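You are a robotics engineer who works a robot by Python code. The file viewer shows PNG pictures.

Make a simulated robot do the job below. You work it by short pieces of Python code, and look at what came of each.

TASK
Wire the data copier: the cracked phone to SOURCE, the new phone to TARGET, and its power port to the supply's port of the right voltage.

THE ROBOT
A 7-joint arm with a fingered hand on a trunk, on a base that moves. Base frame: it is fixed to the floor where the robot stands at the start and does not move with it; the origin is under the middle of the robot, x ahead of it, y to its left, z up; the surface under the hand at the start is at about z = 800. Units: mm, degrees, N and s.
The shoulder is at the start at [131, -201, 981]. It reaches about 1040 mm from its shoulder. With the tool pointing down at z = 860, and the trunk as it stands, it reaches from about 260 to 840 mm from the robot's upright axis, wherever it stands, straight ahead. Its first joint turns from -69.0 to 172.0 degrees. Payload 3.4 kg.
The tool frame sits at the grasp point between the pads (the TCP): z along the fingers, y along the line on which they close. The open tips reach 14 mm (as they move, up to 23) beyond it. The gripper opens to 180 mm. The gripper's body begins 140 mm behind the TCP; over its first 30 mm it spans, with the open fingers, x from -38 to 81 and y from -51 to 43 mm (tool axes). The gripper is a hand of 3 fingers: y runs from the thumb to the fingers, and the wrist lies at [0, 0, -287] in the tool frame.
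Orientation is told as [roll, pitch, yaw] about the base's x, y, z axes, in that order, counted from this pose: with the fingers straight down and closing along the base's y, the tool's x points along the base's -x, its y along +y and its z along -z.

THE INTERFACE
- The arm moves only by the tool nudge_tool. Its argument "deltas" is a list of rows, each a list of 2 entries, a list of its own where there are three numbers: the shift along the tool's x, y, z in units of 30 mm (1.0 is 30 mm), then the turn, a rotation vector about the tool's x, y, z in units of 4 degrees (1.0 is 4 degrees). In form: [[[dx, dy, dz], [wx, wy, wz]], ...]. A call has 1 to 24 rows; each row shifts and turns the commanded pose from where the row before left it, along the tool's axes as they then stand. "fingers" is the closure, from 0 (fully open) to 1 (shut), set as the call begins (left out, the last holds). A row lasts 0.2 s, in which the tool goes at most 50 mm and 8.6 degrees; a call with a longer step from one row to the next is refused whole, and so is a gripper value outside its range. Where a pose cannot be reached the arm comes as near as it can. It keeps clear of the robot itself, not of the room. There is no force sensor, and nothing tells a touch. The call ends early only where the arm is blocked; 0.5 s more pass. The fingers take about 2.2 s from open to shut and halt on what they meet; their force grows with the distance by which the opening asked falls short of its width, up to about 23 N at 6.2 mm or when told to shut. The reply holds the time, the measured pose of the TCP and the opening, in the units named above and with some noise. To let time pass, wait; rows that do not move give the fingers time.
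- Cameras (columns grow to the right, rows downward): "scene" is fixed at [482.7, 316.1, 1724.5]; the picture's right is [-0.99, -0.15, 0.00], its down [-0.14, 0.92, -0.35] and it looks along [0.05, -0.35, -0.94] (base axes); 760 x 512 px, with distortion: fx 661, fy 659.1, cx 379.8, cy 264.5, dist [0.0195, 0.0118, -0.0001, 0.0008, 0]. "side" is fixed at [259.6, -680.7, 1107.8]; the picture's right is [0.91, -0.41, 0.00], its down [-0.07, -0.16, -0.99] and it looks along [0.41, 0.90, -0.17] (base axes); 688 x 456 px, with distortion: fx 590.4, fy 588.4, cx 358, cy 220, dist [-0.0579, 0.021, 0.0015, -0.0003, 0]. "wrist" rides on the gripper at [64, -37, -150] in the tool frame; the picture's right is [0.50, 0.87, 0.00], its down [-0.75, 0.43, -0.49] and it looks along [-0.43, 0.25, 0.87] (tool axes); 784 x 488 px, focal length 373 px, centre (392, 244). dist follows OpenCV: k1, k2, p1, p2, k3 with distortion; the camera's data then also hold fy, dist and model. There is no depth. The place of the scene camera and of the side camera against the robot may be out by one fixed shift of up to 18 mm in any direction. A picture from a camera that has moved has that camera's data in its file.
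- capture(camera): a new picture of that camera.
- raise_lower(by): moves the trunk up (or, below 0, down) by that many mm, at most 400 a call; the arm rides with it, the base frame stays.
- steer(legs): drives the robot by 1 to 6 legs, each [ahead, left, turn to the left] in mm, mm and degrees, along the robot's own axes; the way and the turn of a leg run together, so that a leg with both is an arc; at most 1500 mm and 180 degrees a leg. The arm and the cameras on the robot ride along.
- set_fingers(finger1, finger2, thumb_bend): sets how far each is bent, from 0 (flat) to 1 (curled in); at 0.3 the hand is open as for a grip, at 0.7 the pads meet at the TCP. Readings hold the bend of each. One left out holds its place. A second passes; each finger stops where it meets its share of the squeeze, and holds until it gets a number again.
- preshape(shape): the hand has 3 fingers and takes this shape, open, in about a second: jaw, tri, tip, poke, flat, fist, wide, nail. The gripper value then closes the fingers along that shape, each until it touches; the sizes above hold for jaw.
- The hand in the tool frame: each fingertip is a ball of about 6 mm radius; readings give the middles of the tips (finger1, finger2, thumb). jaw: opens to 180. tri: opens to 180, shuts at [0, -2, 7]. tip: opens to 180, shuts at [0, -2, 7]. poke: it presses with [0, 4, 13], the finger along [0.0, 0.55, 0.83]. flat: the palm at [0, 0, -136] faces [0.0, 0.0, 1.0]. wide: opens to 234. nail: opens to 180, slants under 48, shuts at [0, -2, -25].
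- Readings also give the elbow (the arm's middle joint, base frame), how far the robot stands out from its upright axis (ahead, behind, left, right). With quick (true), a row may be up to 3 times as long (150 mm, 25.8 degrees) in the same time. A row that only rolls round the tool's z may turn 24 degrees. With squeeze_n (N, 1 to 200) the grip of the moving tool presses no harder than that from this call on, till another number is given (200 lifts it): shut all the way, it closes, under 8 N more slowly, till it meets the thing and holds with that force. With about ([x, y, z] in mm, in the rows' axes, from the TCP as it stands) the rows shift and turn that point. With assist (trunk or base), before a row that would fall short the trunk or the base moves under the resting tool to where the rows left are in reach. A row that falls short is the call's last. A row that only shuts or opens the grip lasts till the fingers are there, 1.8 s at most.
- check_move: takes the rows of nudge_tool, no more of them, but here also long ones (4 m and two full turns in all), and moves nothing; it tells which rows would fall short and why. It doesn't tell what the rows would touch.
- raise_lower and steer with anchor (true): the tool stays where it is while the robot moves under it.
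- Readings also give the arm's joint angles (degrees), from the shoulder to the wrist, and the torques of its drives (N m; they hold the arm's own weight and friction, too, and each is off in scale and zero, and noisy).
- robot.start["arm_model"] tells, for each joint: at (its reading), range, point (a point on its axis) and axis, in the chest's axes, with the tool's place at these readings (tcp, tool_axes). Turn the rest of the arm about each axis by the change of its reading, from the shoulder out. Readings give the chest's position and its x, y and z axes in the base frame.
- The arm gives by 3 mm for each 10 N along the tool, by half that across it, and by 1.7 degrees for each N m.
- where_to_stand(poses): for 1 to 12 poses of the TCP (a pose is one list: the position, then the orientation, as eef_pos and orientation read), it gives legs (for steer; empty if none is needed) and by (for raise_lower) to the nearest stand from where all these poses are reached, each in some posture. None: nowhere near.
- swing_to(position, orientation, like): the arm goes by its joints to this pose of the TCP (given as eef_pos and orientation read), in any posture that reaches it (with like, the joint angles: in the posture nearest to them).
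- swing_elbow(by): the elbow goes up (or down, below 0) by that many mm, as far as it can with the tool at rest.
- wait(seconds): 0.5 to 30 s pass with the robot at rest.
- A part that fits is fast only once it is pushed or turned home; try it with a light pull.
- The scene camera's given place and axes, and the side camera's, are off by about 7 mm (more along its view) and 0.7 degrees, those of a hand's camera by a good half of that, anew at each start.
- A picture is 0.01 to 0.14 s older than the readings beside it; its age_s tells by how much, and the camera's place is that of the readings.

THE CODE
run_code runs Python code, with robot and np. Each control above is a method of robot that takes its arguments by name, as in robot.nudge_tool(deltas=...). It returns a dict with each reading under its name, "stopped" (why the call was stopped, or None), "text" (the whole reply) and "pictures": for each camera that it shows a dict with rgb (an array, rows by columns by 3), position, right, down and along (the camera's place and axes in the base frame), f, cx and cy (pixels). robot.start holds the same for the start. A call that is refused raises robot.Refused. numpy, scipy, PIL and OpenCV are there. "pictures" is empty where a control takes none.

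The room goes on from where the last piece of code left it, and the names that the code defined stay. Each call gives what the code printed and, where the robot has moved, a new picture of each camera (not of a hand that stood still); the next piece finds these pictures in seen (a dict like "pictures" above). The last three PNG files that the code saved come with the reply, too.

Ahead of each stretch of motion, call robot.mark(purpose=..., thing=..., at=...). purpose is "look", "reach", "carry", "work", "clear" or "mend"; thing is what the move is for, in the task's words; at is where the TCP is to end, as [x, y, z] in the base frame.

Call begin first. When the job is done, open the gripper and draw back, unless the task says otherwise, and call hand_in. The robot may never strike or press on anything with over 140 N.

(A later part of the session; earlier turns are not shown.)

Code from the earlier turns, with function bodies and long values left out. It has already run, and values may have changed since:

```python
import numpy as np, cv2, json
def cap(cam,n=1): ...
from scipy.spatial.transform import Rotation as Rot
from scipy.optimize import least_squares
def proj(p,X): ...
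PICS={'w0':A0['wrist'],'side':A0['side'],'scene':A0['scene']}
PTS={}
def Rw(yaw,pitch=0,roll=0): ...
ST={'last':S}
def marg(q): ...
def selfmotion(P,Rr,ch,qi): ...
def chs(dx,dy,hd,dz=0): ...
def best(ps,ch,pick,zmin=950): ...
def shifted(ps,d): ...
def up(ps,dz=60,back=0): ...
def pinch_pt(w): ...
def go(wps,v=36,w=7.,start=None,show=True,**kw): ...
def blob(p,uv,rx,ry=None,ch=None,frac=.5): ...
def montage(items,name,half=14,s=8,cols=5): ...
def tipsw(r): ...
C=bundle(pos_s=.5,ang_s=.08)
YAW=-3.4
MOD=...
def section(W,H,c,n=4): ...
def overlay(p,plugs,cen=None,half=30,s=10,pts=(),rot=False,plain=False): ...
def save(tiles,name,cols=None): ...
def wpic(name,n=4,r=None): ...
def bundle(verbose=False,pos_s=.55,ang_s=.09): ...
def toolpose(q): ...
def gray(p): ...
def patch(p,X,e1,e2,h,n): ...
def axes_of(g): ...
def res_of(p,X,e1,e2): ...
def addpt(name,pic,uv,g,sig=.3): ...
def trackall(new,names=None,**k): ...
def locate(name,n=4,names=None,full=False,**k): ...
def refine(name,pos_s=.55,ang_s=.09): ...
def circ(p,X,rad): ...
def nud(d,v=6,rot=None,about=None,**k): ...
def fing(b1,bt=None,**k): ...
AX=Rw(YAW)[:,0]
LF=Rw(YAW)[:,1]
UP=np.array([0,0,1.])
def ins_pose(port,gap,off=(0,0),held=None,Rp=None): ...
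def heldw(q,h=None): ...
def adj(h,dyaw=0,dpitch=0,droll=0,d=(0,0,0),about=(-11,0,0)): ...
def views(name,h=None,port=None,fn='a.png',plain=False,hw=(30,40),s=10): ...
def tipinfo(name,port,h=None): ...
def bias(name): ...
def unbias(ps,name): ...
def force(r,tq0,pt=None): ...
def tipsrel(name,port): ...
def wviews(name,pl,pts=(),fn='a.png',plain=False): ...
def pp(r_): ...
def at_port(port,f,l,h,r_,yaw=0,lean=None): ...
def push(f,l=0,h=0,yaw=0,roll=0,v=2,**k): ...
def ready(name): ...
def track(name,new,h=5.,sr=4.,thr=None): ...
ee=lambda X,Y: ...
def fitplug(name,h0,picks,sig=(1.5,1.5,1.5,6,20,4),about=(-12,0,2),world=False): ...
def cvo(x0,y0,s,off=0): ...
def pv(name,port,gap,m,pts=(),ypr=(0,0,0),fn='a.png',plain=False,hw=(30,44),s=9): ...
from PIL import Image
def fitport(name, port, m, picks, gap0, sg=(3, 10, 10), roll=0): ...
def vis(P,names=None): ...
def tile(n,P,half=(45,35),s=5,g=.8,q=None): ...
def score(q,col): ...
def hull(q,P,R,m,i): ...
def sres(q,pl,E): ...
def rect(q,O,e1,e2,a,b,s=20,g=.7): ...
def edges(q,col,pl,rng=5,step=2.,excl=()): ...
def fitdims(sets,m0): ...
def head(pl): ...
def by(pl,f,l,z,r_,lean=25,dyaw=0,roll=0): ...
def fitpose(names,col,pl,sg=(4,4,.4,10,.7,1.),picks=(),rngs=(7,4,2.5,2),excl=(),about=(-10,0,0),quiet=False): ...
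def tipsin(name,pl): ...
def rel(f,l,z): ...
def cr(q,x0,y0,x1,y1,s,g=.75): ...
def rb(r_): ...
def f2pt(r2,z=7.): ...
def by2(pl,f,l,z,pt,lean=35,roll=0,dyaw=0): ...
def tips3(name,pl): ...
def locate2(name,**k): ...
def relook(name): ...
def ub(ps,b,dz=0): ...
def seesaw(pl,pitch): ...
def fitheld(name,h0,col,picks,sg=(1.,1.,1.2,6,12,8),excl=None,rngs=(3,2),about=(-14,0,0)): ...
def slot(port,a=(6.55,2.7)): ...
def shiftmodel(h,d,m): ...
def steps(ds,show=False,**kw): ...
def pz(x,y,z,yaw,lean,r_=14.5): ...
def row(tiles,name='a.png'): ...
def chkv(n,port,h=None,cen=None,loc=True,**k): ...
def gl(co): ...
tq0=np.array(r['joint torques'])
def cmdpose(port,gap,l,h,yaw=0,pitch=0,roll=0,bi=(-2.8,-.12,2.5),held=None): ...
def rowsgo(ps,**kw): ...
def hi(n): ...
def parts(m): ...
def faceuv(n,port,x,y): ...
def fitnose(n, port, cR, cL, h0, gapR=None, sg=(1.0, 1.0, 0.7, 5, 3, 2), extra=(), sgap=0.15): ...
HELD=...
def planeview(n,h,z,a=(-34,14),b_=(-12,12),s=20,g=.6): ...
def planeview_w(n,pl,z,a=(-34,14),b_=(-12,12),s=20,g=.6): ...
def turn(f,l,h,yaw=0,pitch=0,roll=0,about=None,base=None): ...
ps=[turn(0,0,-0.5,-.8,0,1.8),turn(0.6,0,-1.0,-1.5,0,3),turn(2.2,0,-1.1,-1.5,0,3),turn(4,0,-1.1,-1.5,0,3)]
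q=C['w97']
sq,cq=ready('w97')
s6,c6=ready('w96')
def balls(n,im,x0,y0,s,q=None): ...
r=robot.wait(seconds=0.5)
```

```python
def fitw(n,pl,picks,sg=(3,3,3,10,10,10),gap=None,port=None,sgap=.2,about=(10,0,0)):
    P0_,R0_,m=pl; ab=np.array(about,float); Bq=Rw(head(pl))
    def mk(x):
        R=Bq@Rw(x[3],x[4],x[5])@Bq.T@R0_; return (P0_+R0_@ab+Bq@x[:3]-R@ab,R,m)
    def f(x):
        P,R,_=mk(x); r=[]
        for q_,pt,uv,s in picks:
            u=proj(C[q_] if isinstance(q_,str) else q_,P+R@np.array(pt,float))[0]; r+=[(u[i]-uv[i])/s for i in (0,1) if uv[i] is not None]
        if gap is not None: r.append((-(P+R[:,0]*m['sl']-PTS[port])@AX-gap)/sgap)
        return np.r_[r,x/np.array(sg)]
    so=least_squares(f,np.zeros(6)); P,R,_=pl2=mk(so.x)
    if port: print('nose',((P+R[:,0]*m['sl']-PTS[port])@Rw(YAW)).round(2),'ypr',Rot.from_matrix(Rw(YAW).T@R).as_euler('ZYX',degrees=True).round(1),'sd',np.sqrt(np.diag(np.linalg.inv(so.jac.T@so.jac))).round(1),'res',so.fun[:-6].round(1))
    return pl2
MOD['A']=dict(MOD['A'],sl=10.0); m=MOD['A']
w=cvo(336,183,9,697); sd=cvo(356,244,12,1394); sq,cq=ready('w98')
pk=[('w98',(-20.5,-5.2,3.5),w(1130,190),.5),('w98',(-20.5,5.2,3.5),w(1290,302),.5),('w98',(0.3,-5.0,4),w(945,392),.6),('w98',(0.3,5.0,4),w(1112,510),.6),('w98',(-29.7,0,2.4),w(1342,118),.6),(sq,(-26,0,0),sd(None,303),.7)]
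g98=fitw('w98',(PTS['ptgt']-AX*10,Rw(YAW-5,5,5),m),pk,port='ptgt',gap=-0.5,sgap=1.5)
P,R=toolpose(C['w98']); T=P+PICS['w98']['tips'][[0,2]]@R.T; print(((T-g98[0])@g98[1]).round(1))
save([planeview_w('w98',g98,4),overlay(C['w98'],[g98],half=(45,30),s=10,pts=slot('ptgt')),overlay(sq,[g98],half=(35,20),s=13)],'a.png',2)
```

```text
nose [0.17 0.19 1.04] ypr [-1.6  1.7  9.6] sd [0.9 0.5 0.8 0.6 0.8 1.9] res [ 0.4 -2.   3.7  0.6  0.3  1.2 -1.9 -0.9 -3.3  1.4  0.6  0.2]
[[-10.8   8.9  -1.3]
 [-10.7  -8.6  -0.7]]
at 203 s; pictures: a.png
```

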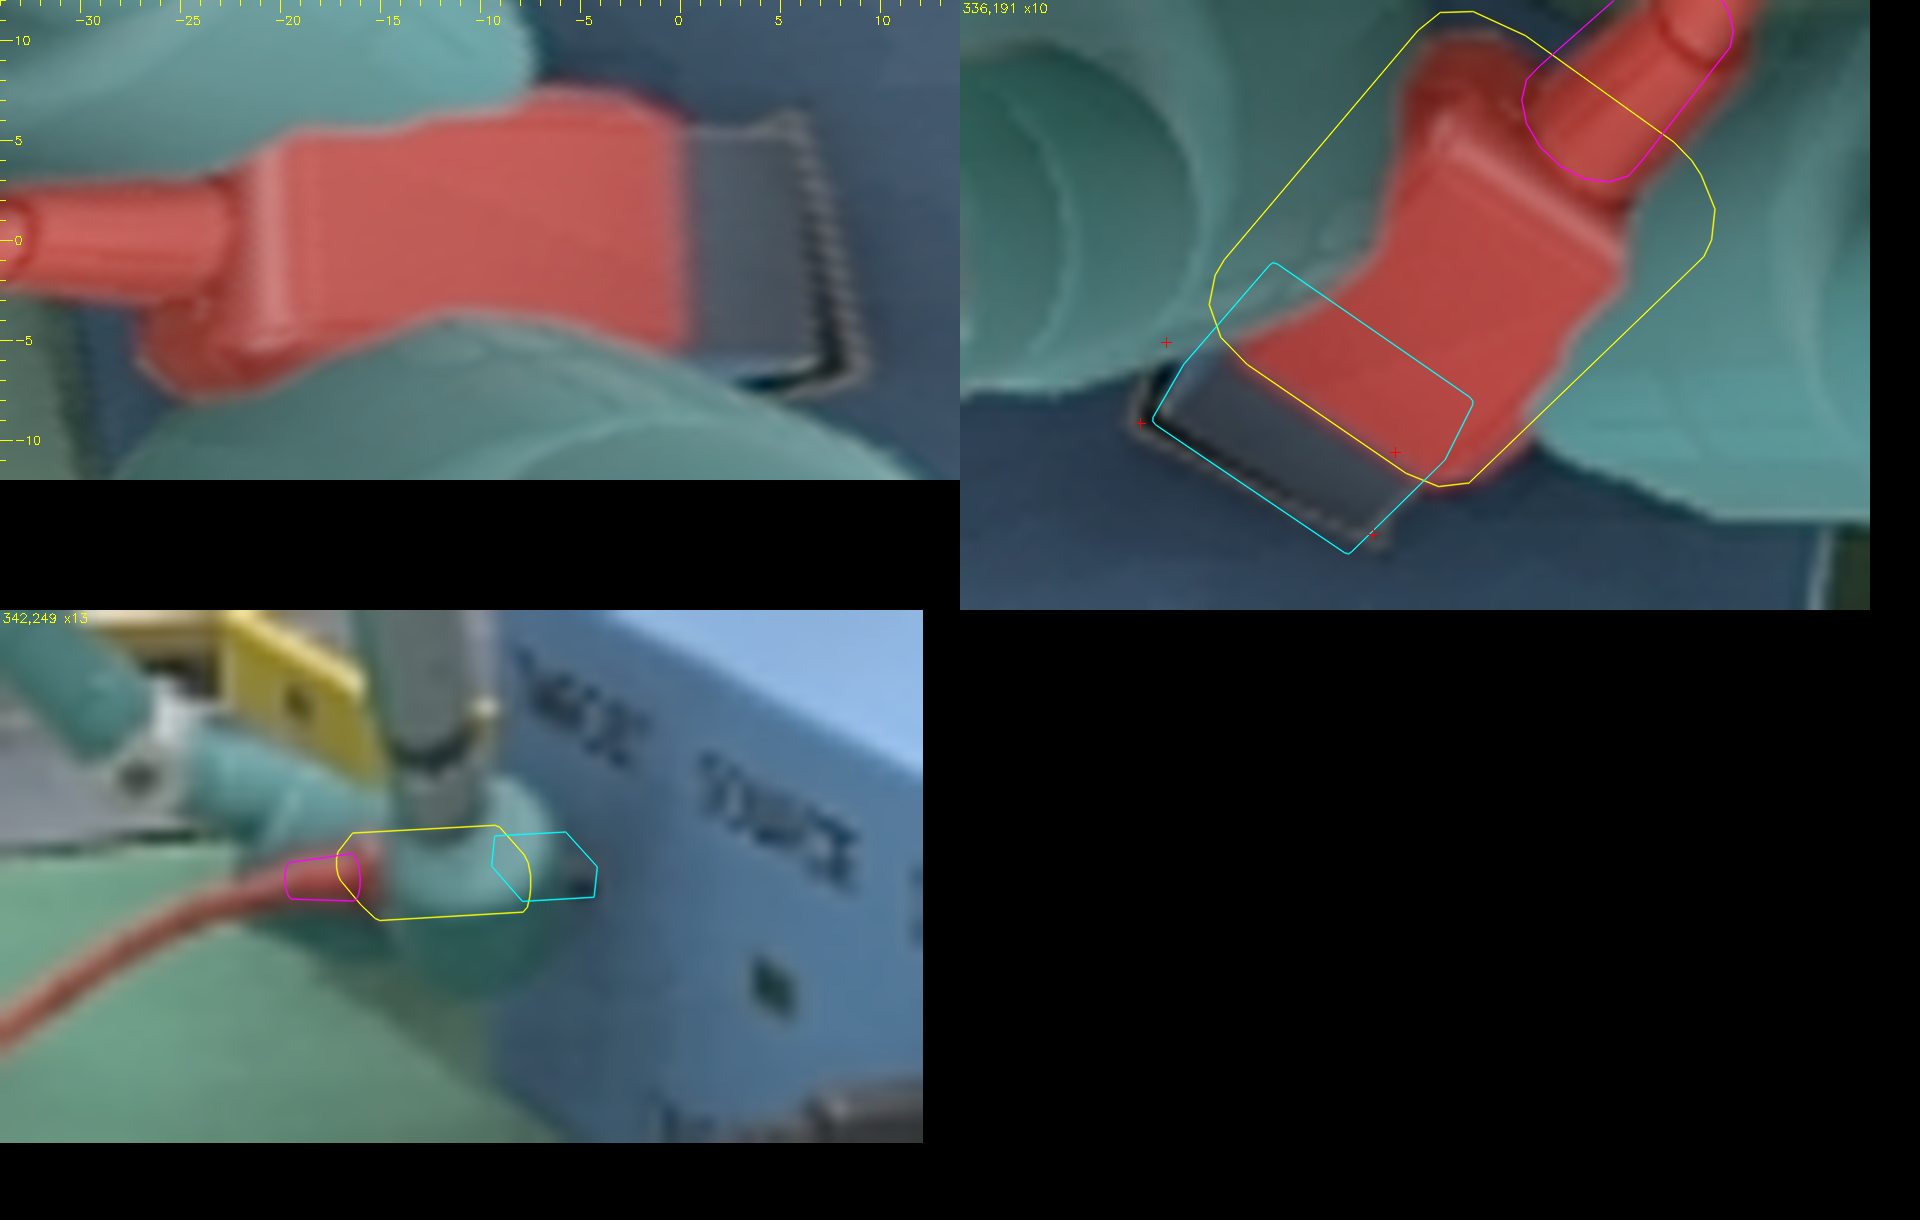

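```python
def enh(im,lo=2,hi=98):
    g_=im.astype(float); a,b_=np.percentile(g_[...,1],[lo,hi]); return np.clip((g_-a)/(b_-a)*255,0,255).astype(np.uint8)
def lum(q):
    y=q['rgb'].astype(float)@[.3,.59,.11]; return dict(q,rgb=np.clip((y-15)/(95-15)*255,0,255)[...,None].repeat(3,2))
save([rect(lum(C[n]),PTS['ptgt'],-LF,UP,(-11,11),(-7,7),s=42,g=1) for n in ['w95','w96','w97','w98']],'a.png',2)
```

```text
at 203 s; pictures: a.png
```

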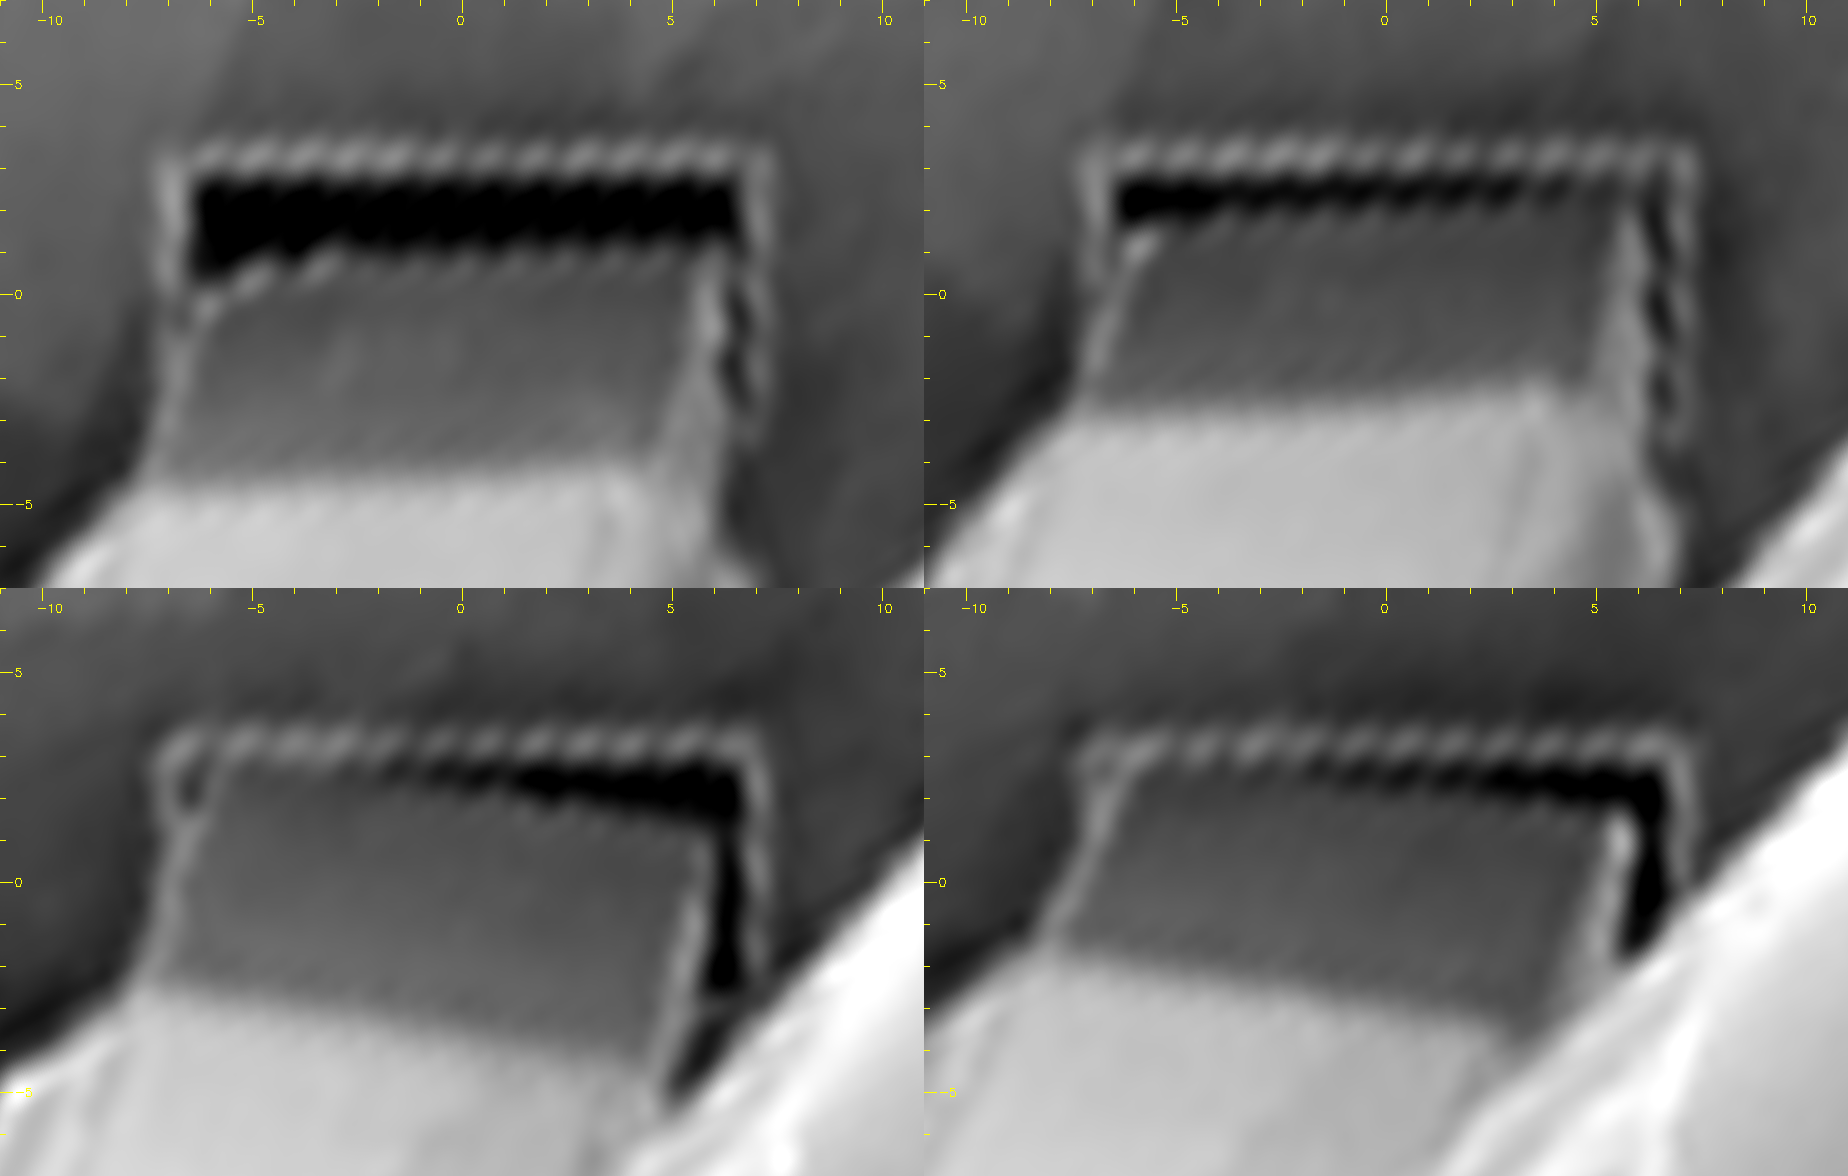

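```python
a0=PTS['ptgt'].copy()
ps=[turn(0,-0.3,-0.2,0.5,0,-2,about=a0),turn(0.2,-0.7,-0.5,1,0,-4,about=a0),turn(0.6,-0.9,-0.6,1.2,0,-5.5,about=a0),turn(1.5,-0.9,-0.6,1.2,0,-5.5,about=a0)]
r=rowsgo(ps); print(force(r,tq0),r['bend'],r['fingertips'])
def look(n,port,**k):
    locate2(n,**k); tipsrel(n,port); sq,cq=ready(n); q=C[n]
    top=[rect(lum(q),PTS[port],-LF,UP,(-12,12),(-9,6),s=36,g=1),tile(n,PTS[port]-AX*14,half=(38,22),s=12,q=sq)]
    bot=[cr(q,320,170,440,260,7),tile(n,PTS[port]-AX*12,half=(30,22),s=14,q=cq)]
    save(top+bot,'a.png',2)
look('w99','ptgt')
```

```text
[3.18 0.09 0.19] [0.71, 0.0, 0.68] [[-1.5, 6.7, 6.4], [-118.4, 68.9, -16.1], [-0.1, -11.3, 7.4]]
w99 [('psrc', 0.98, [-1.9, -0.5]), ('cV', 0.99, [1.0, -0.5]), ('c12', 0.99, [0.9, -0.6]), ('cCE', 0.98, [0.7, -0.5]), ('cER', 0.98, [0.6, -0.5]), ('cCO', 0.98, [-0.9, 0.2]), ('cDA', 0.95, [0.4, -0.4]), ('cET', 0.96, [0.5, -0.4]), ('cAR', 0.9, [0.3, -0.5])]
cost 96.5 n 9
w99 tool [681.13 202.66 845.7 ] minus cmd [-2.71  0.39  2.27] [ 0.35  0.14 -0.2 ]
tips rel port [[-19.2, 9.8, -0.5], [-19.5, -8.3, -0.9]]
at 204 s; pictures: scene, wrist, side, a.png
```

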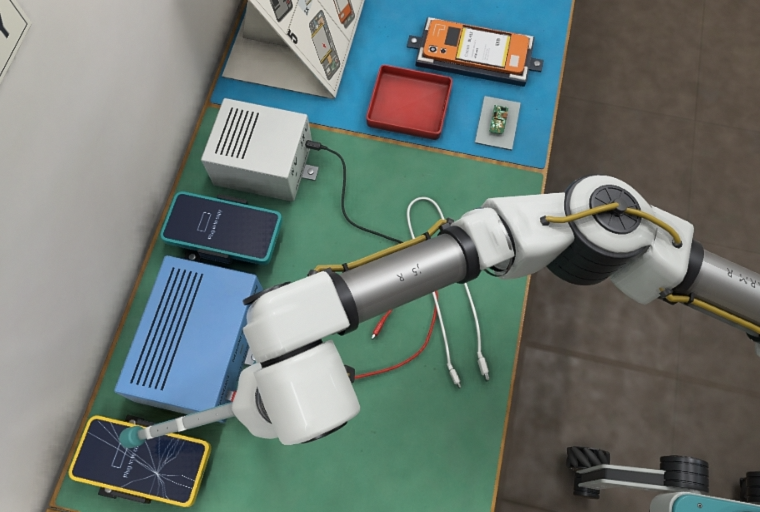

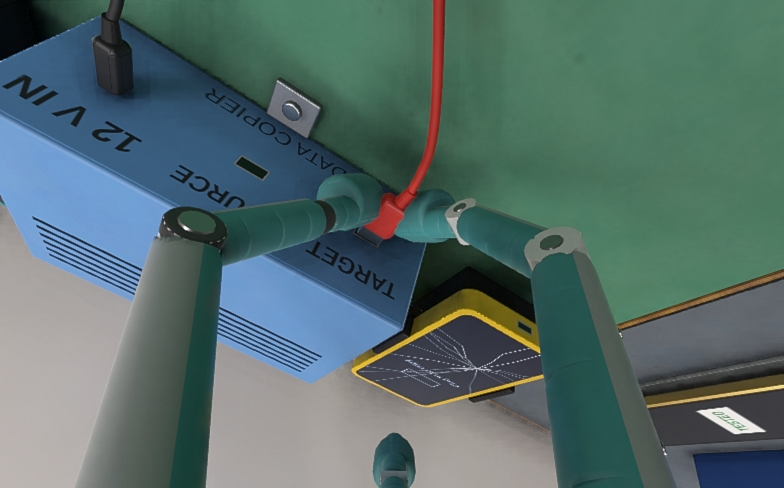

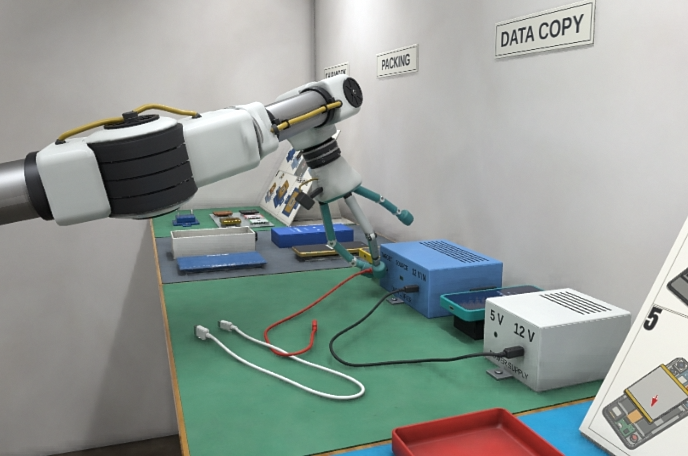

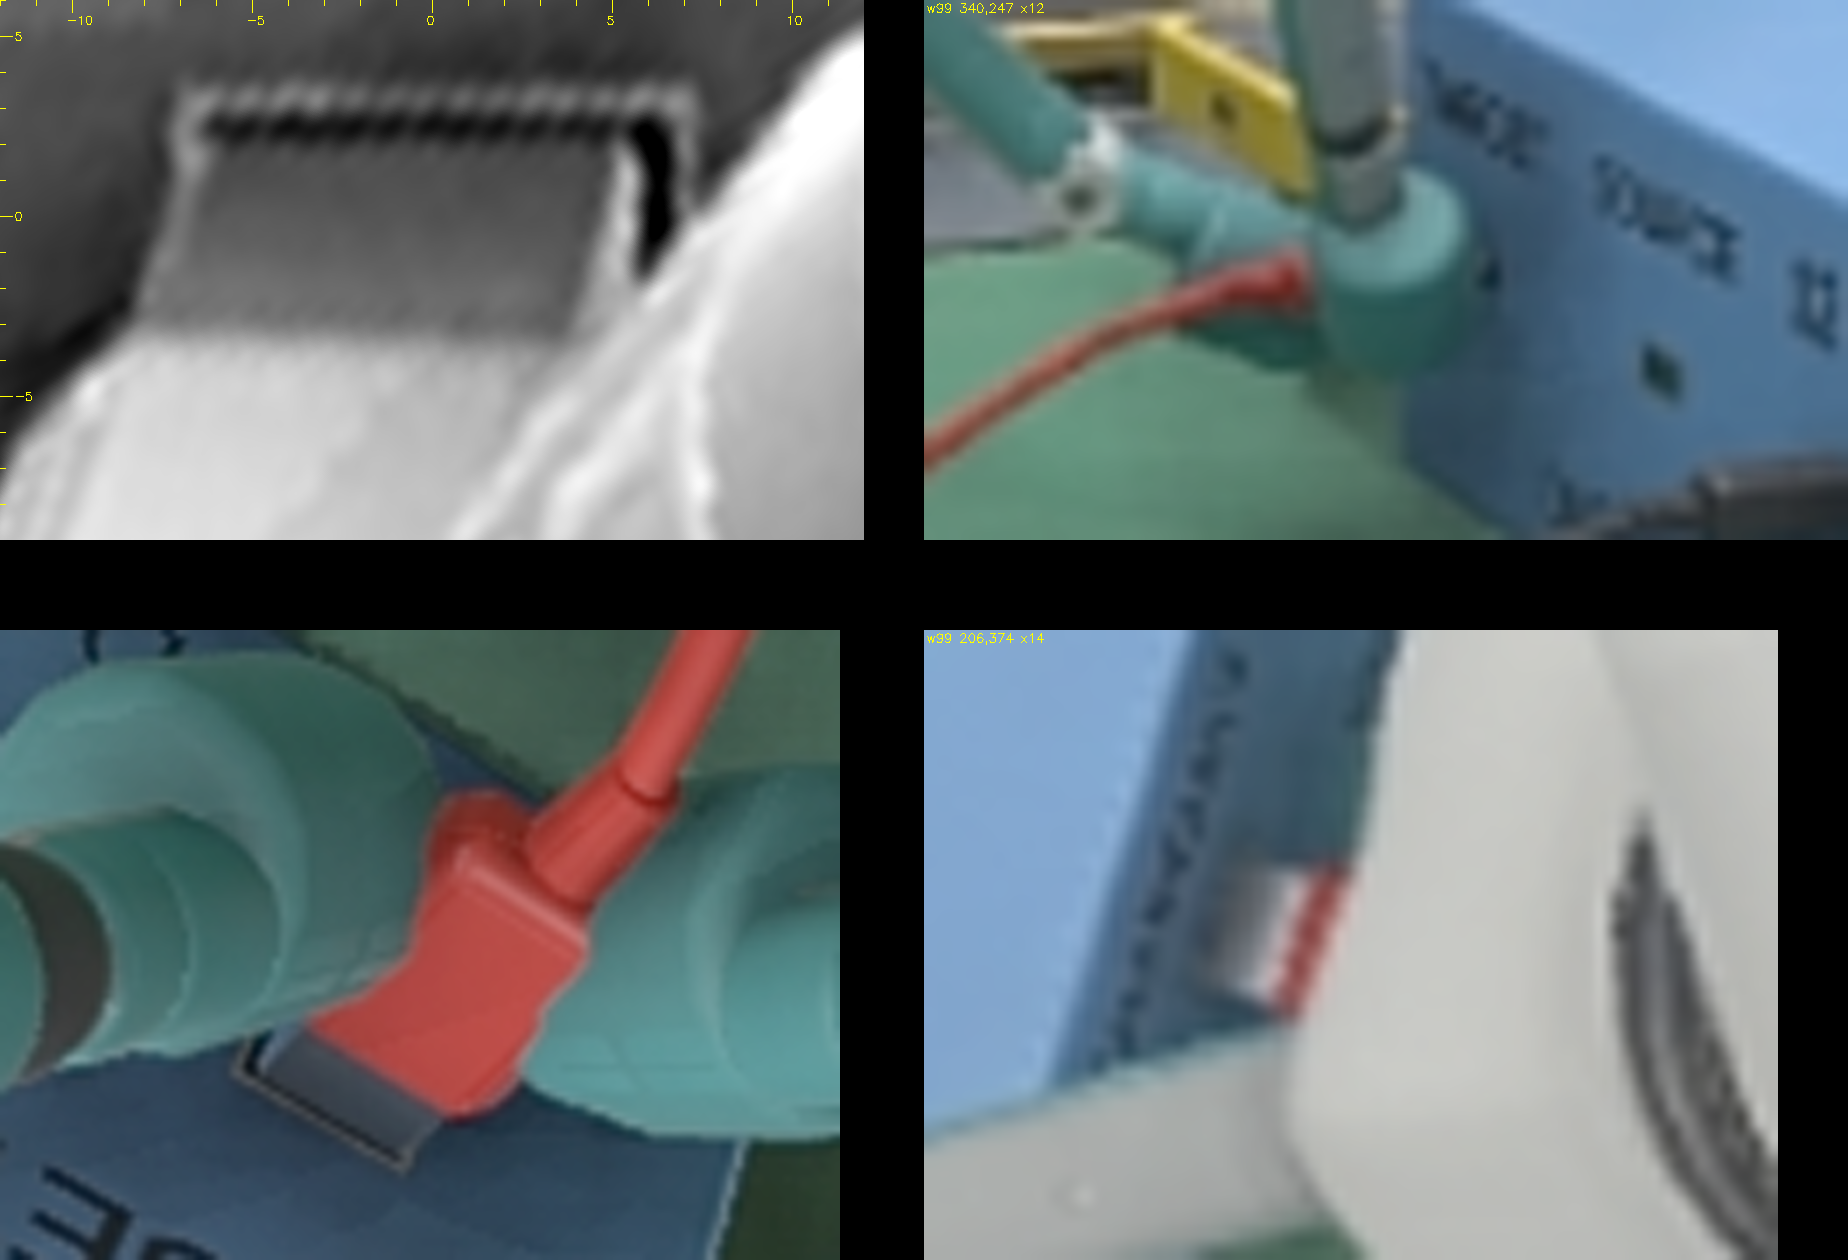

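```python
r=steps([(0,-1.2,0.3),(-0.2,-2.4,0.5),(-1.2,-2.6,0.5),(-2.4,-2.6,0.5)]); print(force(r,tq0),r['bend'],r['fingertips'])
look('w100','ptgt')
```

```text
[-0.55 -1.15 -0.81] [0.71, 0.0, 0.68] [[-0.1, 7.6, 6.9], [-118.4, 68.9, -16.1], [-0.1, -11.3, 7.4]]
w100 [('psrc', 0.98, [-2.1, -0.2]), ('cV', 0.99, [0.5, -0.2]), ('c12', 0.98, [0.5, -0.3]), ('cCE', 0.99, [0.4, -0.1]), ('cER', 0.98, [0.4, -0.4]), ('cCO', 0.98, [-0.9, 0.4]), ('cDA', 0.88, [0.4, -0.3]), ('cET', 0.96, [0.5, 0.0]), ('cAR', 0.91, [0.5, 0.0])]
cost 91.6 n 9
w100 tool [680.44 199.87 846.3 ] minus cmd [-0.85  0.06  2.36] [ 0.4  -0.03 -0.13]
tips rel port [[-20.8, 7.8, -1.0], [-20.0, -11.1, -0.3]]
at 205 s; pictures: scene, wrist, side, a.png
```

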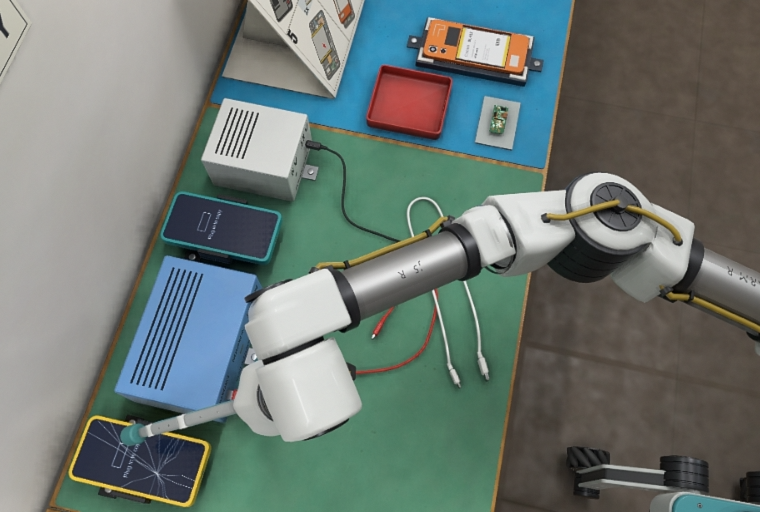

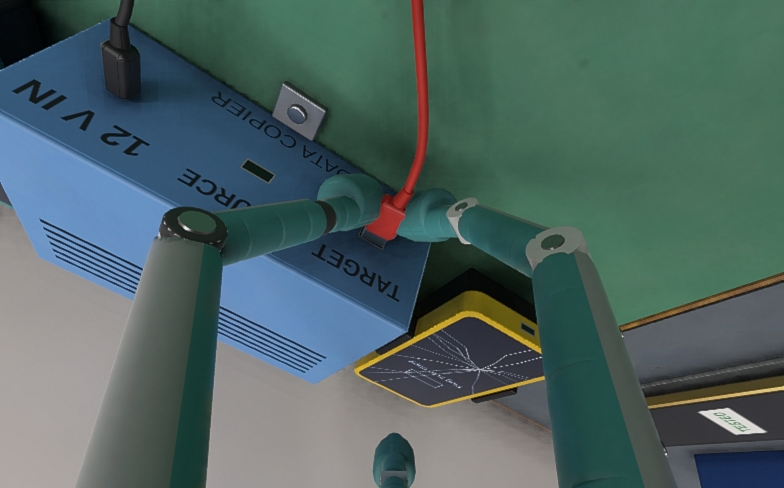

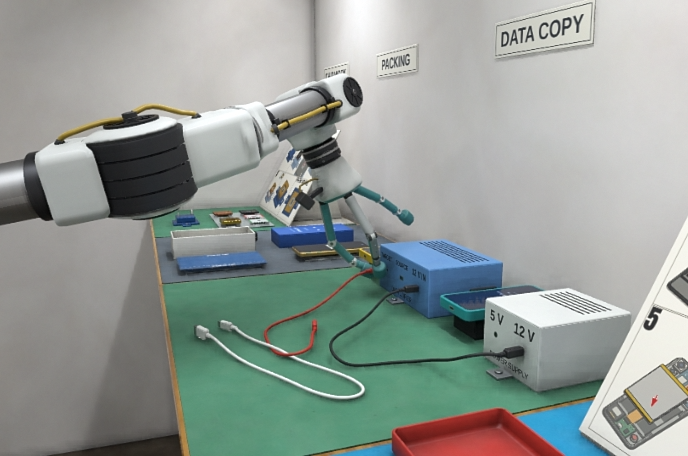

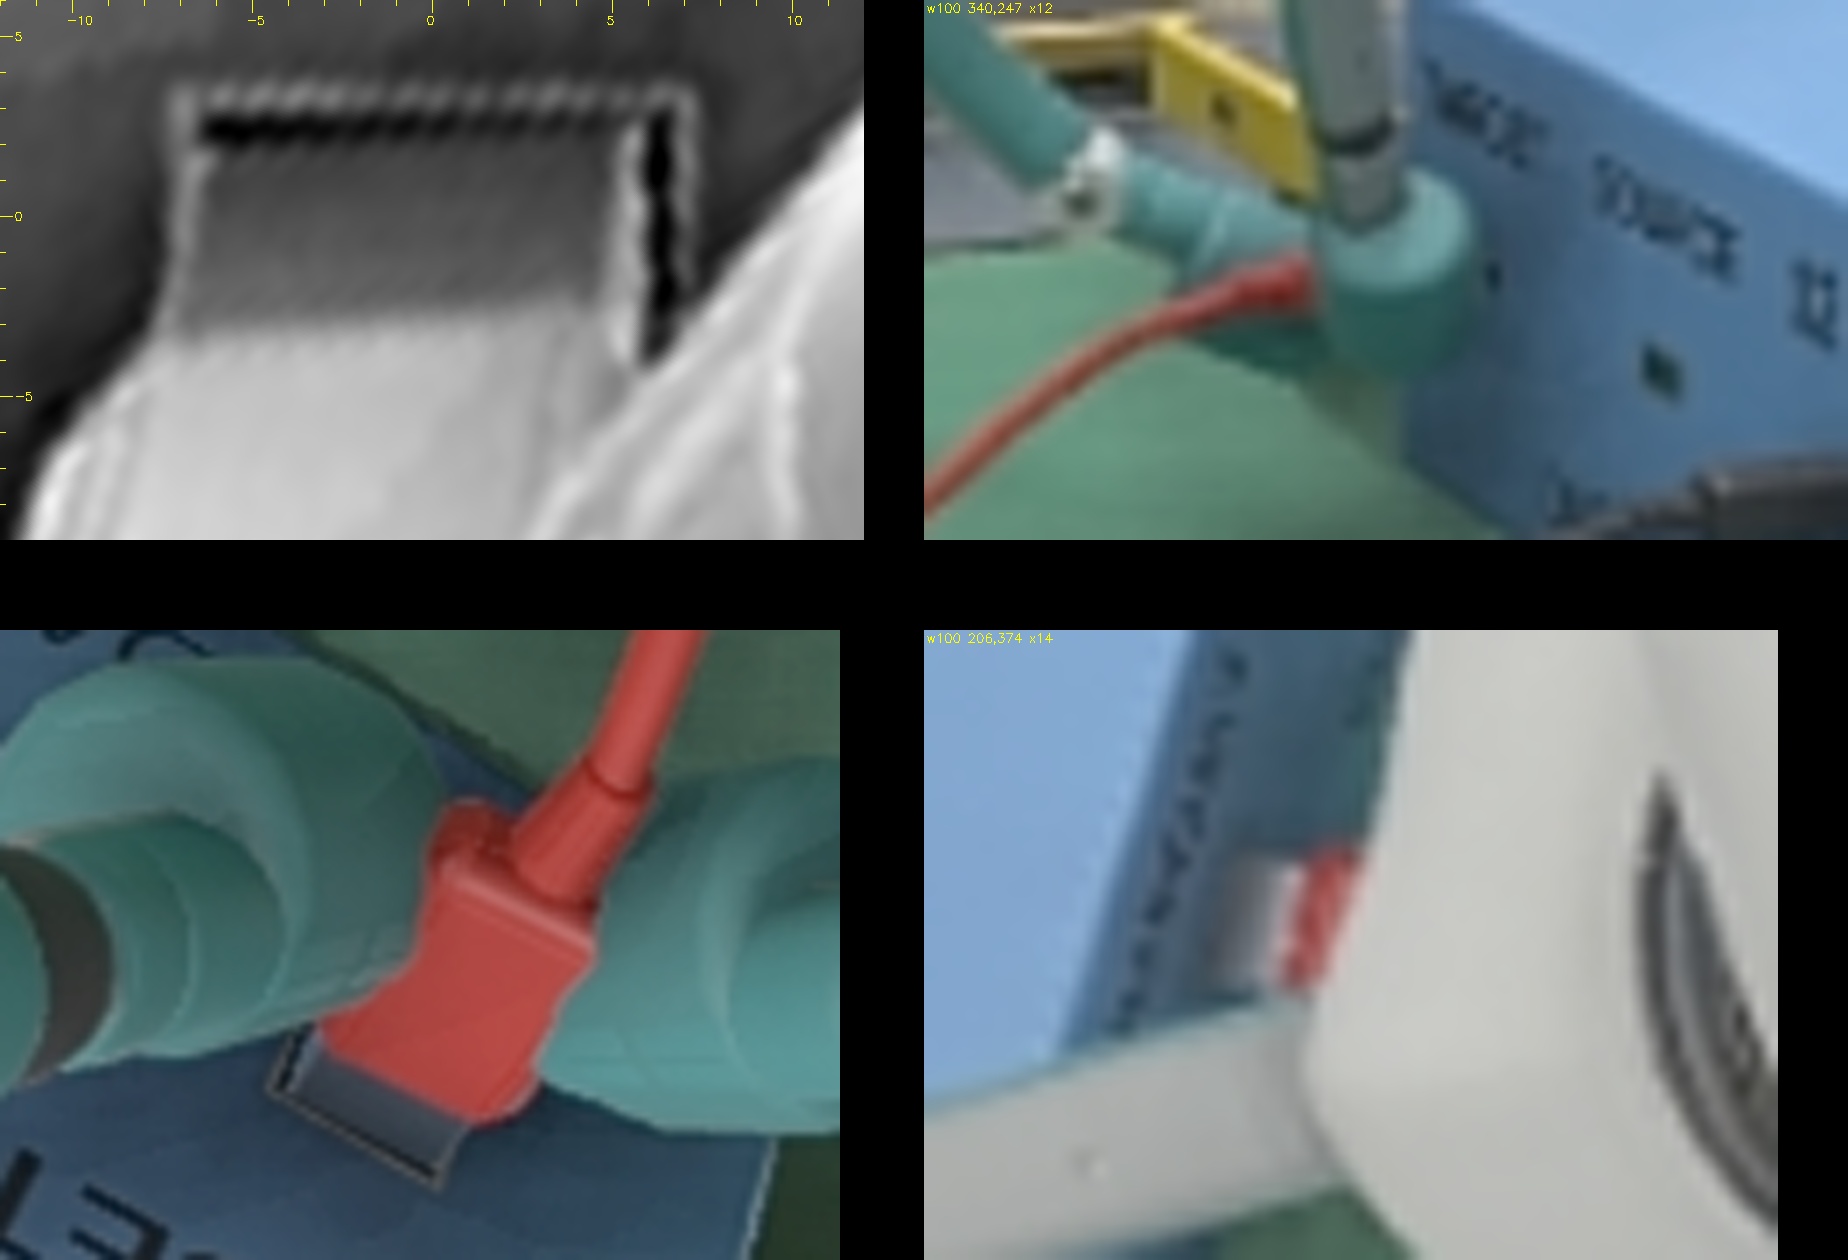

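```python
r=steps([(3,0.1,0),(5,0.7,0),(7.5,1.4,0)]); print(force(r,tq0),r['bend'],r['fingertips'])
look('w101','ptgt')
```

```text
[ 4.78  0.83 -0.04] [0.7, 0.0, 0.68] [[2.4, 7.1, 8.0], [-118.4, 68.9, -16.1], [-0.1, -11.3, 7.4]]
w101 [('psrc', 0.98, [-2.3, 1.5]), ('cV', 0.99, [1.3, 1.1]), ('c12', 0.99, [1.0, 1.0]), ('cCE', 0.99, [0.4, 1.1]), ('cER', 0.98, [0.6, 1.8]), ('cCO', 0.98, [-1.2, 2.5]), ('cDA', 0.95, [-0.4, 1.9]), ('cET', 0.94, [-0.6, 1.3]), ('cAR', 0.9, [-1.1, 1.2])]
cost 99.8 n 9
w101 tool [684.95 200.59 845.51] minus cmd [-3.91 -0.17  1.57] [ 0.34  0.25 -0.15]
tips rel port [[-18.2, 8.1, -3.8], [-15.6, -10.1, -1.1]]
at 206 s; pictures: scene, wrist, side, a.png
```

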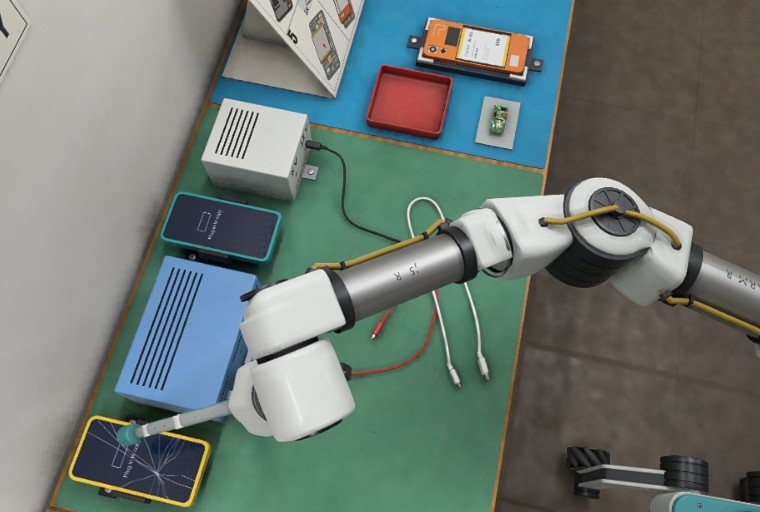

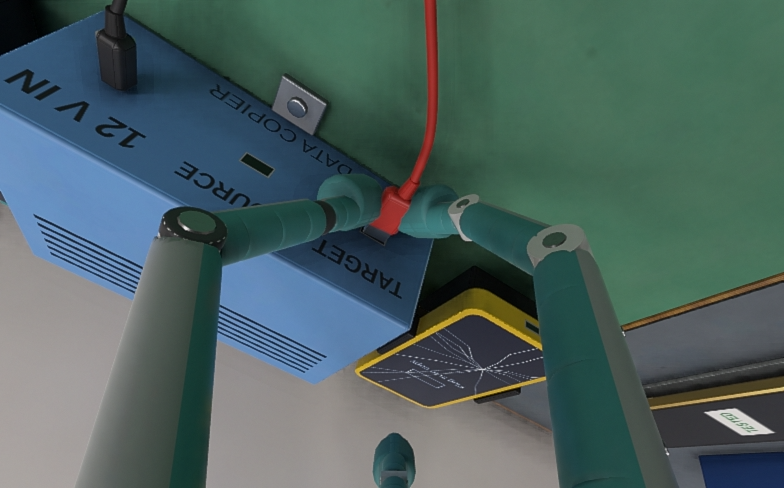

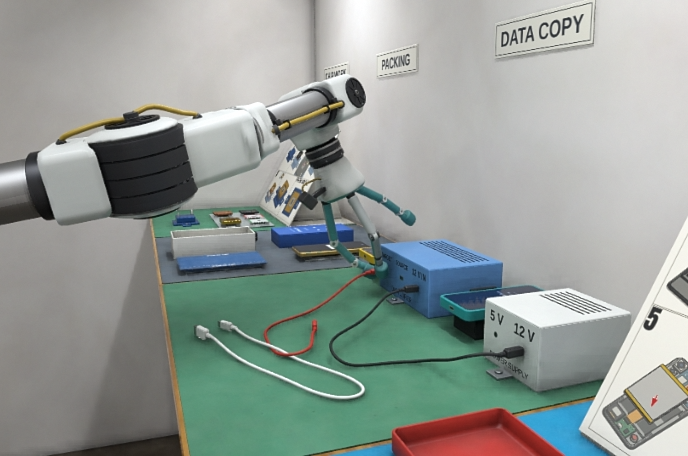

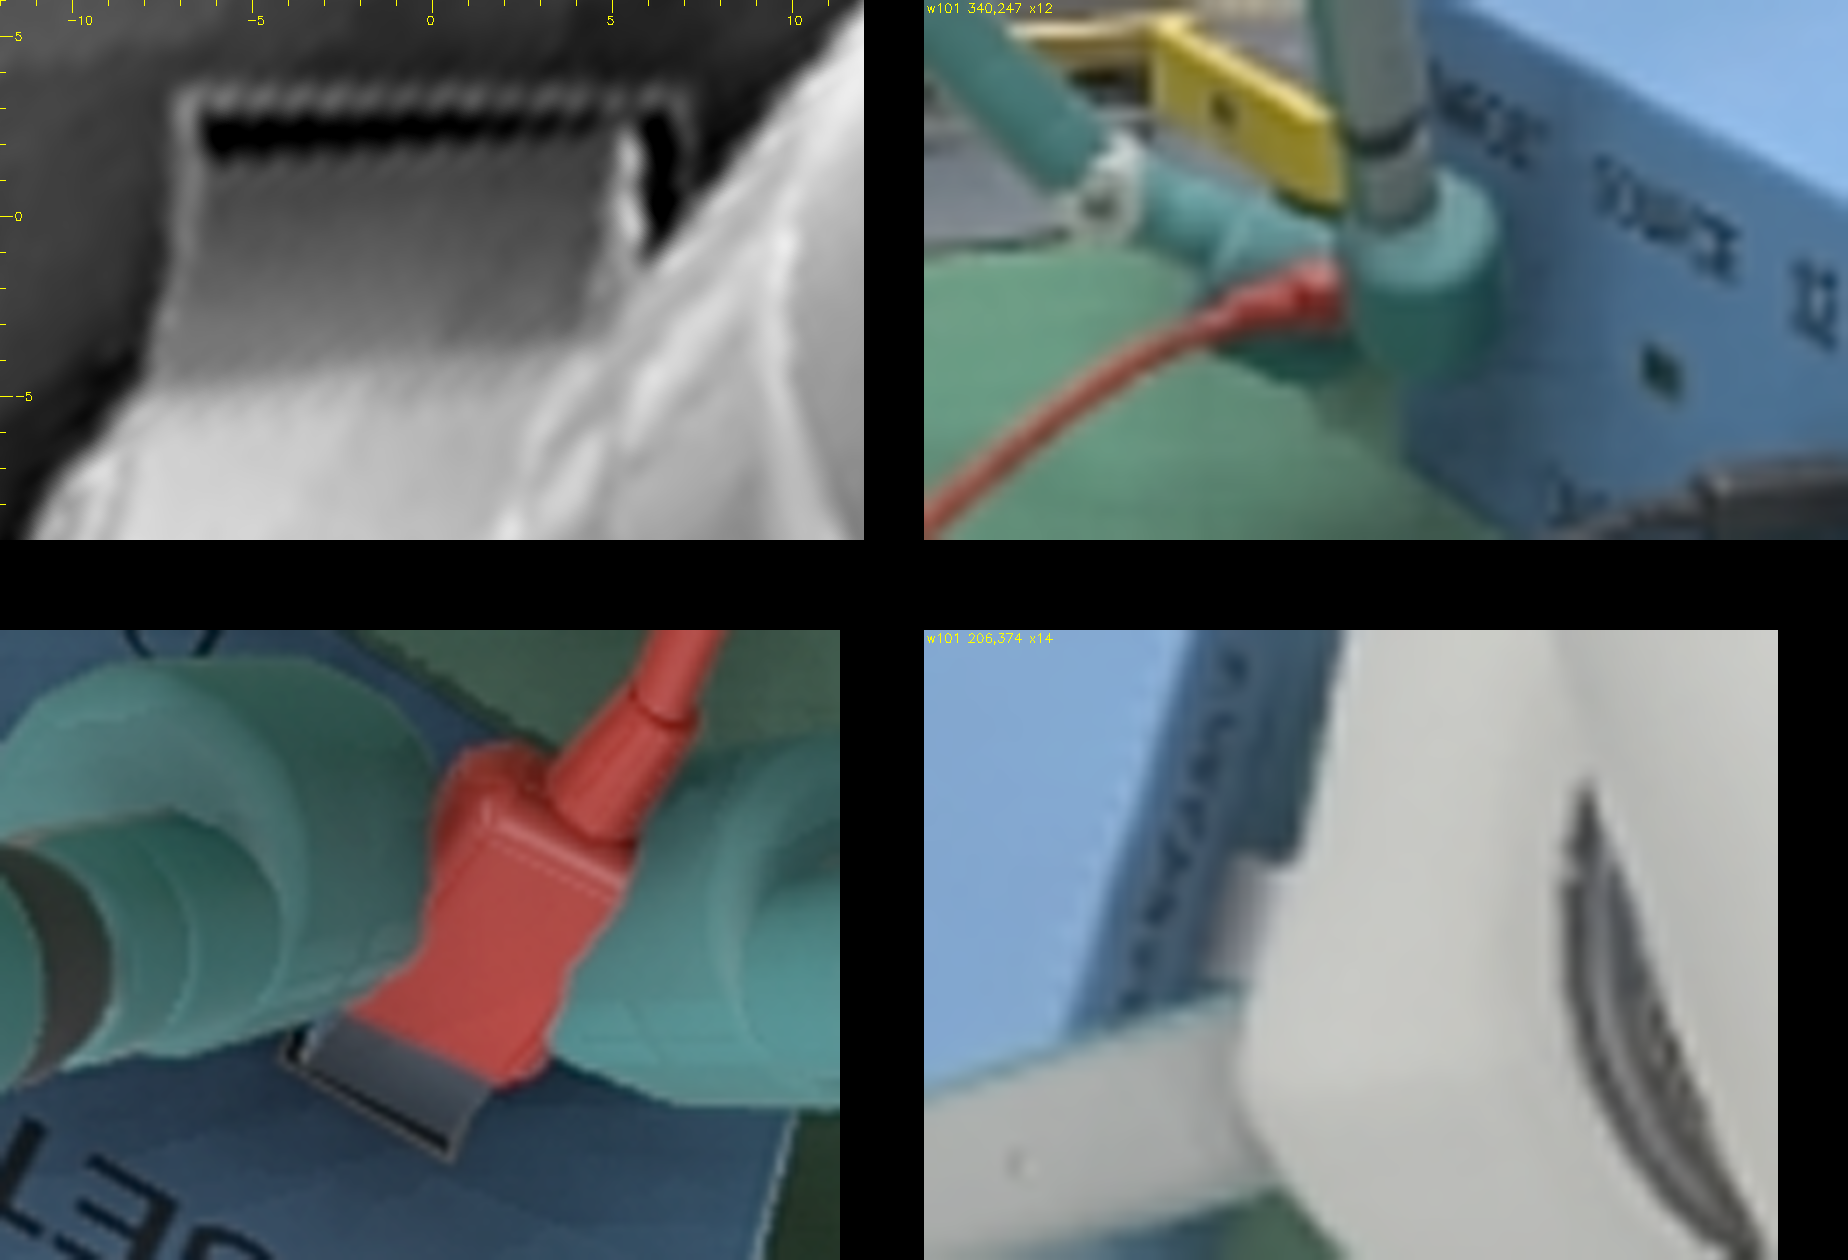

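```python
ps=[turn(-1.5,-1,0.7,0,0,0.7,about=a0),turn(-3,-2,1.3,0,0,1.4,about=a0),turn(-4.2,-2.5,1.6,0,0,2,about=a0),turn(-5,-2.5,1.6,0,0,2,about=a0)]
r=rowsgo(ps); print(force(r,tq0),r['bend'],r['fingertips'])
look('w102','ptgt')
```

```text
[-0.47 -0.31 -0.17] [0.7, 0.0, 0.68] [[1.2, 7.2, 7.9], [-118.4, 68.9, -16.1], [-0.1, -11.3, 7.4]]
w102 [('psrc', 0.98, [-2.9, 0.0]), ('cV', 0.99, [-0.1, -0.1]), ('c12', 0.99, [-0.2, -0.2]), ('cCE', 1.0, [-0.4, -0.0]), ('cER', 0.97, [-0.4, -0.1]), ('cCO', 0.98, [-1.8, 0.6]), ('cDA', 0.95, [-0.6, 0.1]), ('cET', 0.95, [-0.5, 0.1]), ('cAR', 0.89, [-0.7, 0.1])]
cost 93.6 n 9
w102 tool [681.92 199.   847.3 ] minus cmd [-1.8   0.55  1.69] [ 0.33 -0.02 -0.08]
tips rel port [[-20.1, 6.8, -1.2], [-18.5, -11.7, 0.3]]
at 207 s; pictures: scene, wrist, side, a.png
```

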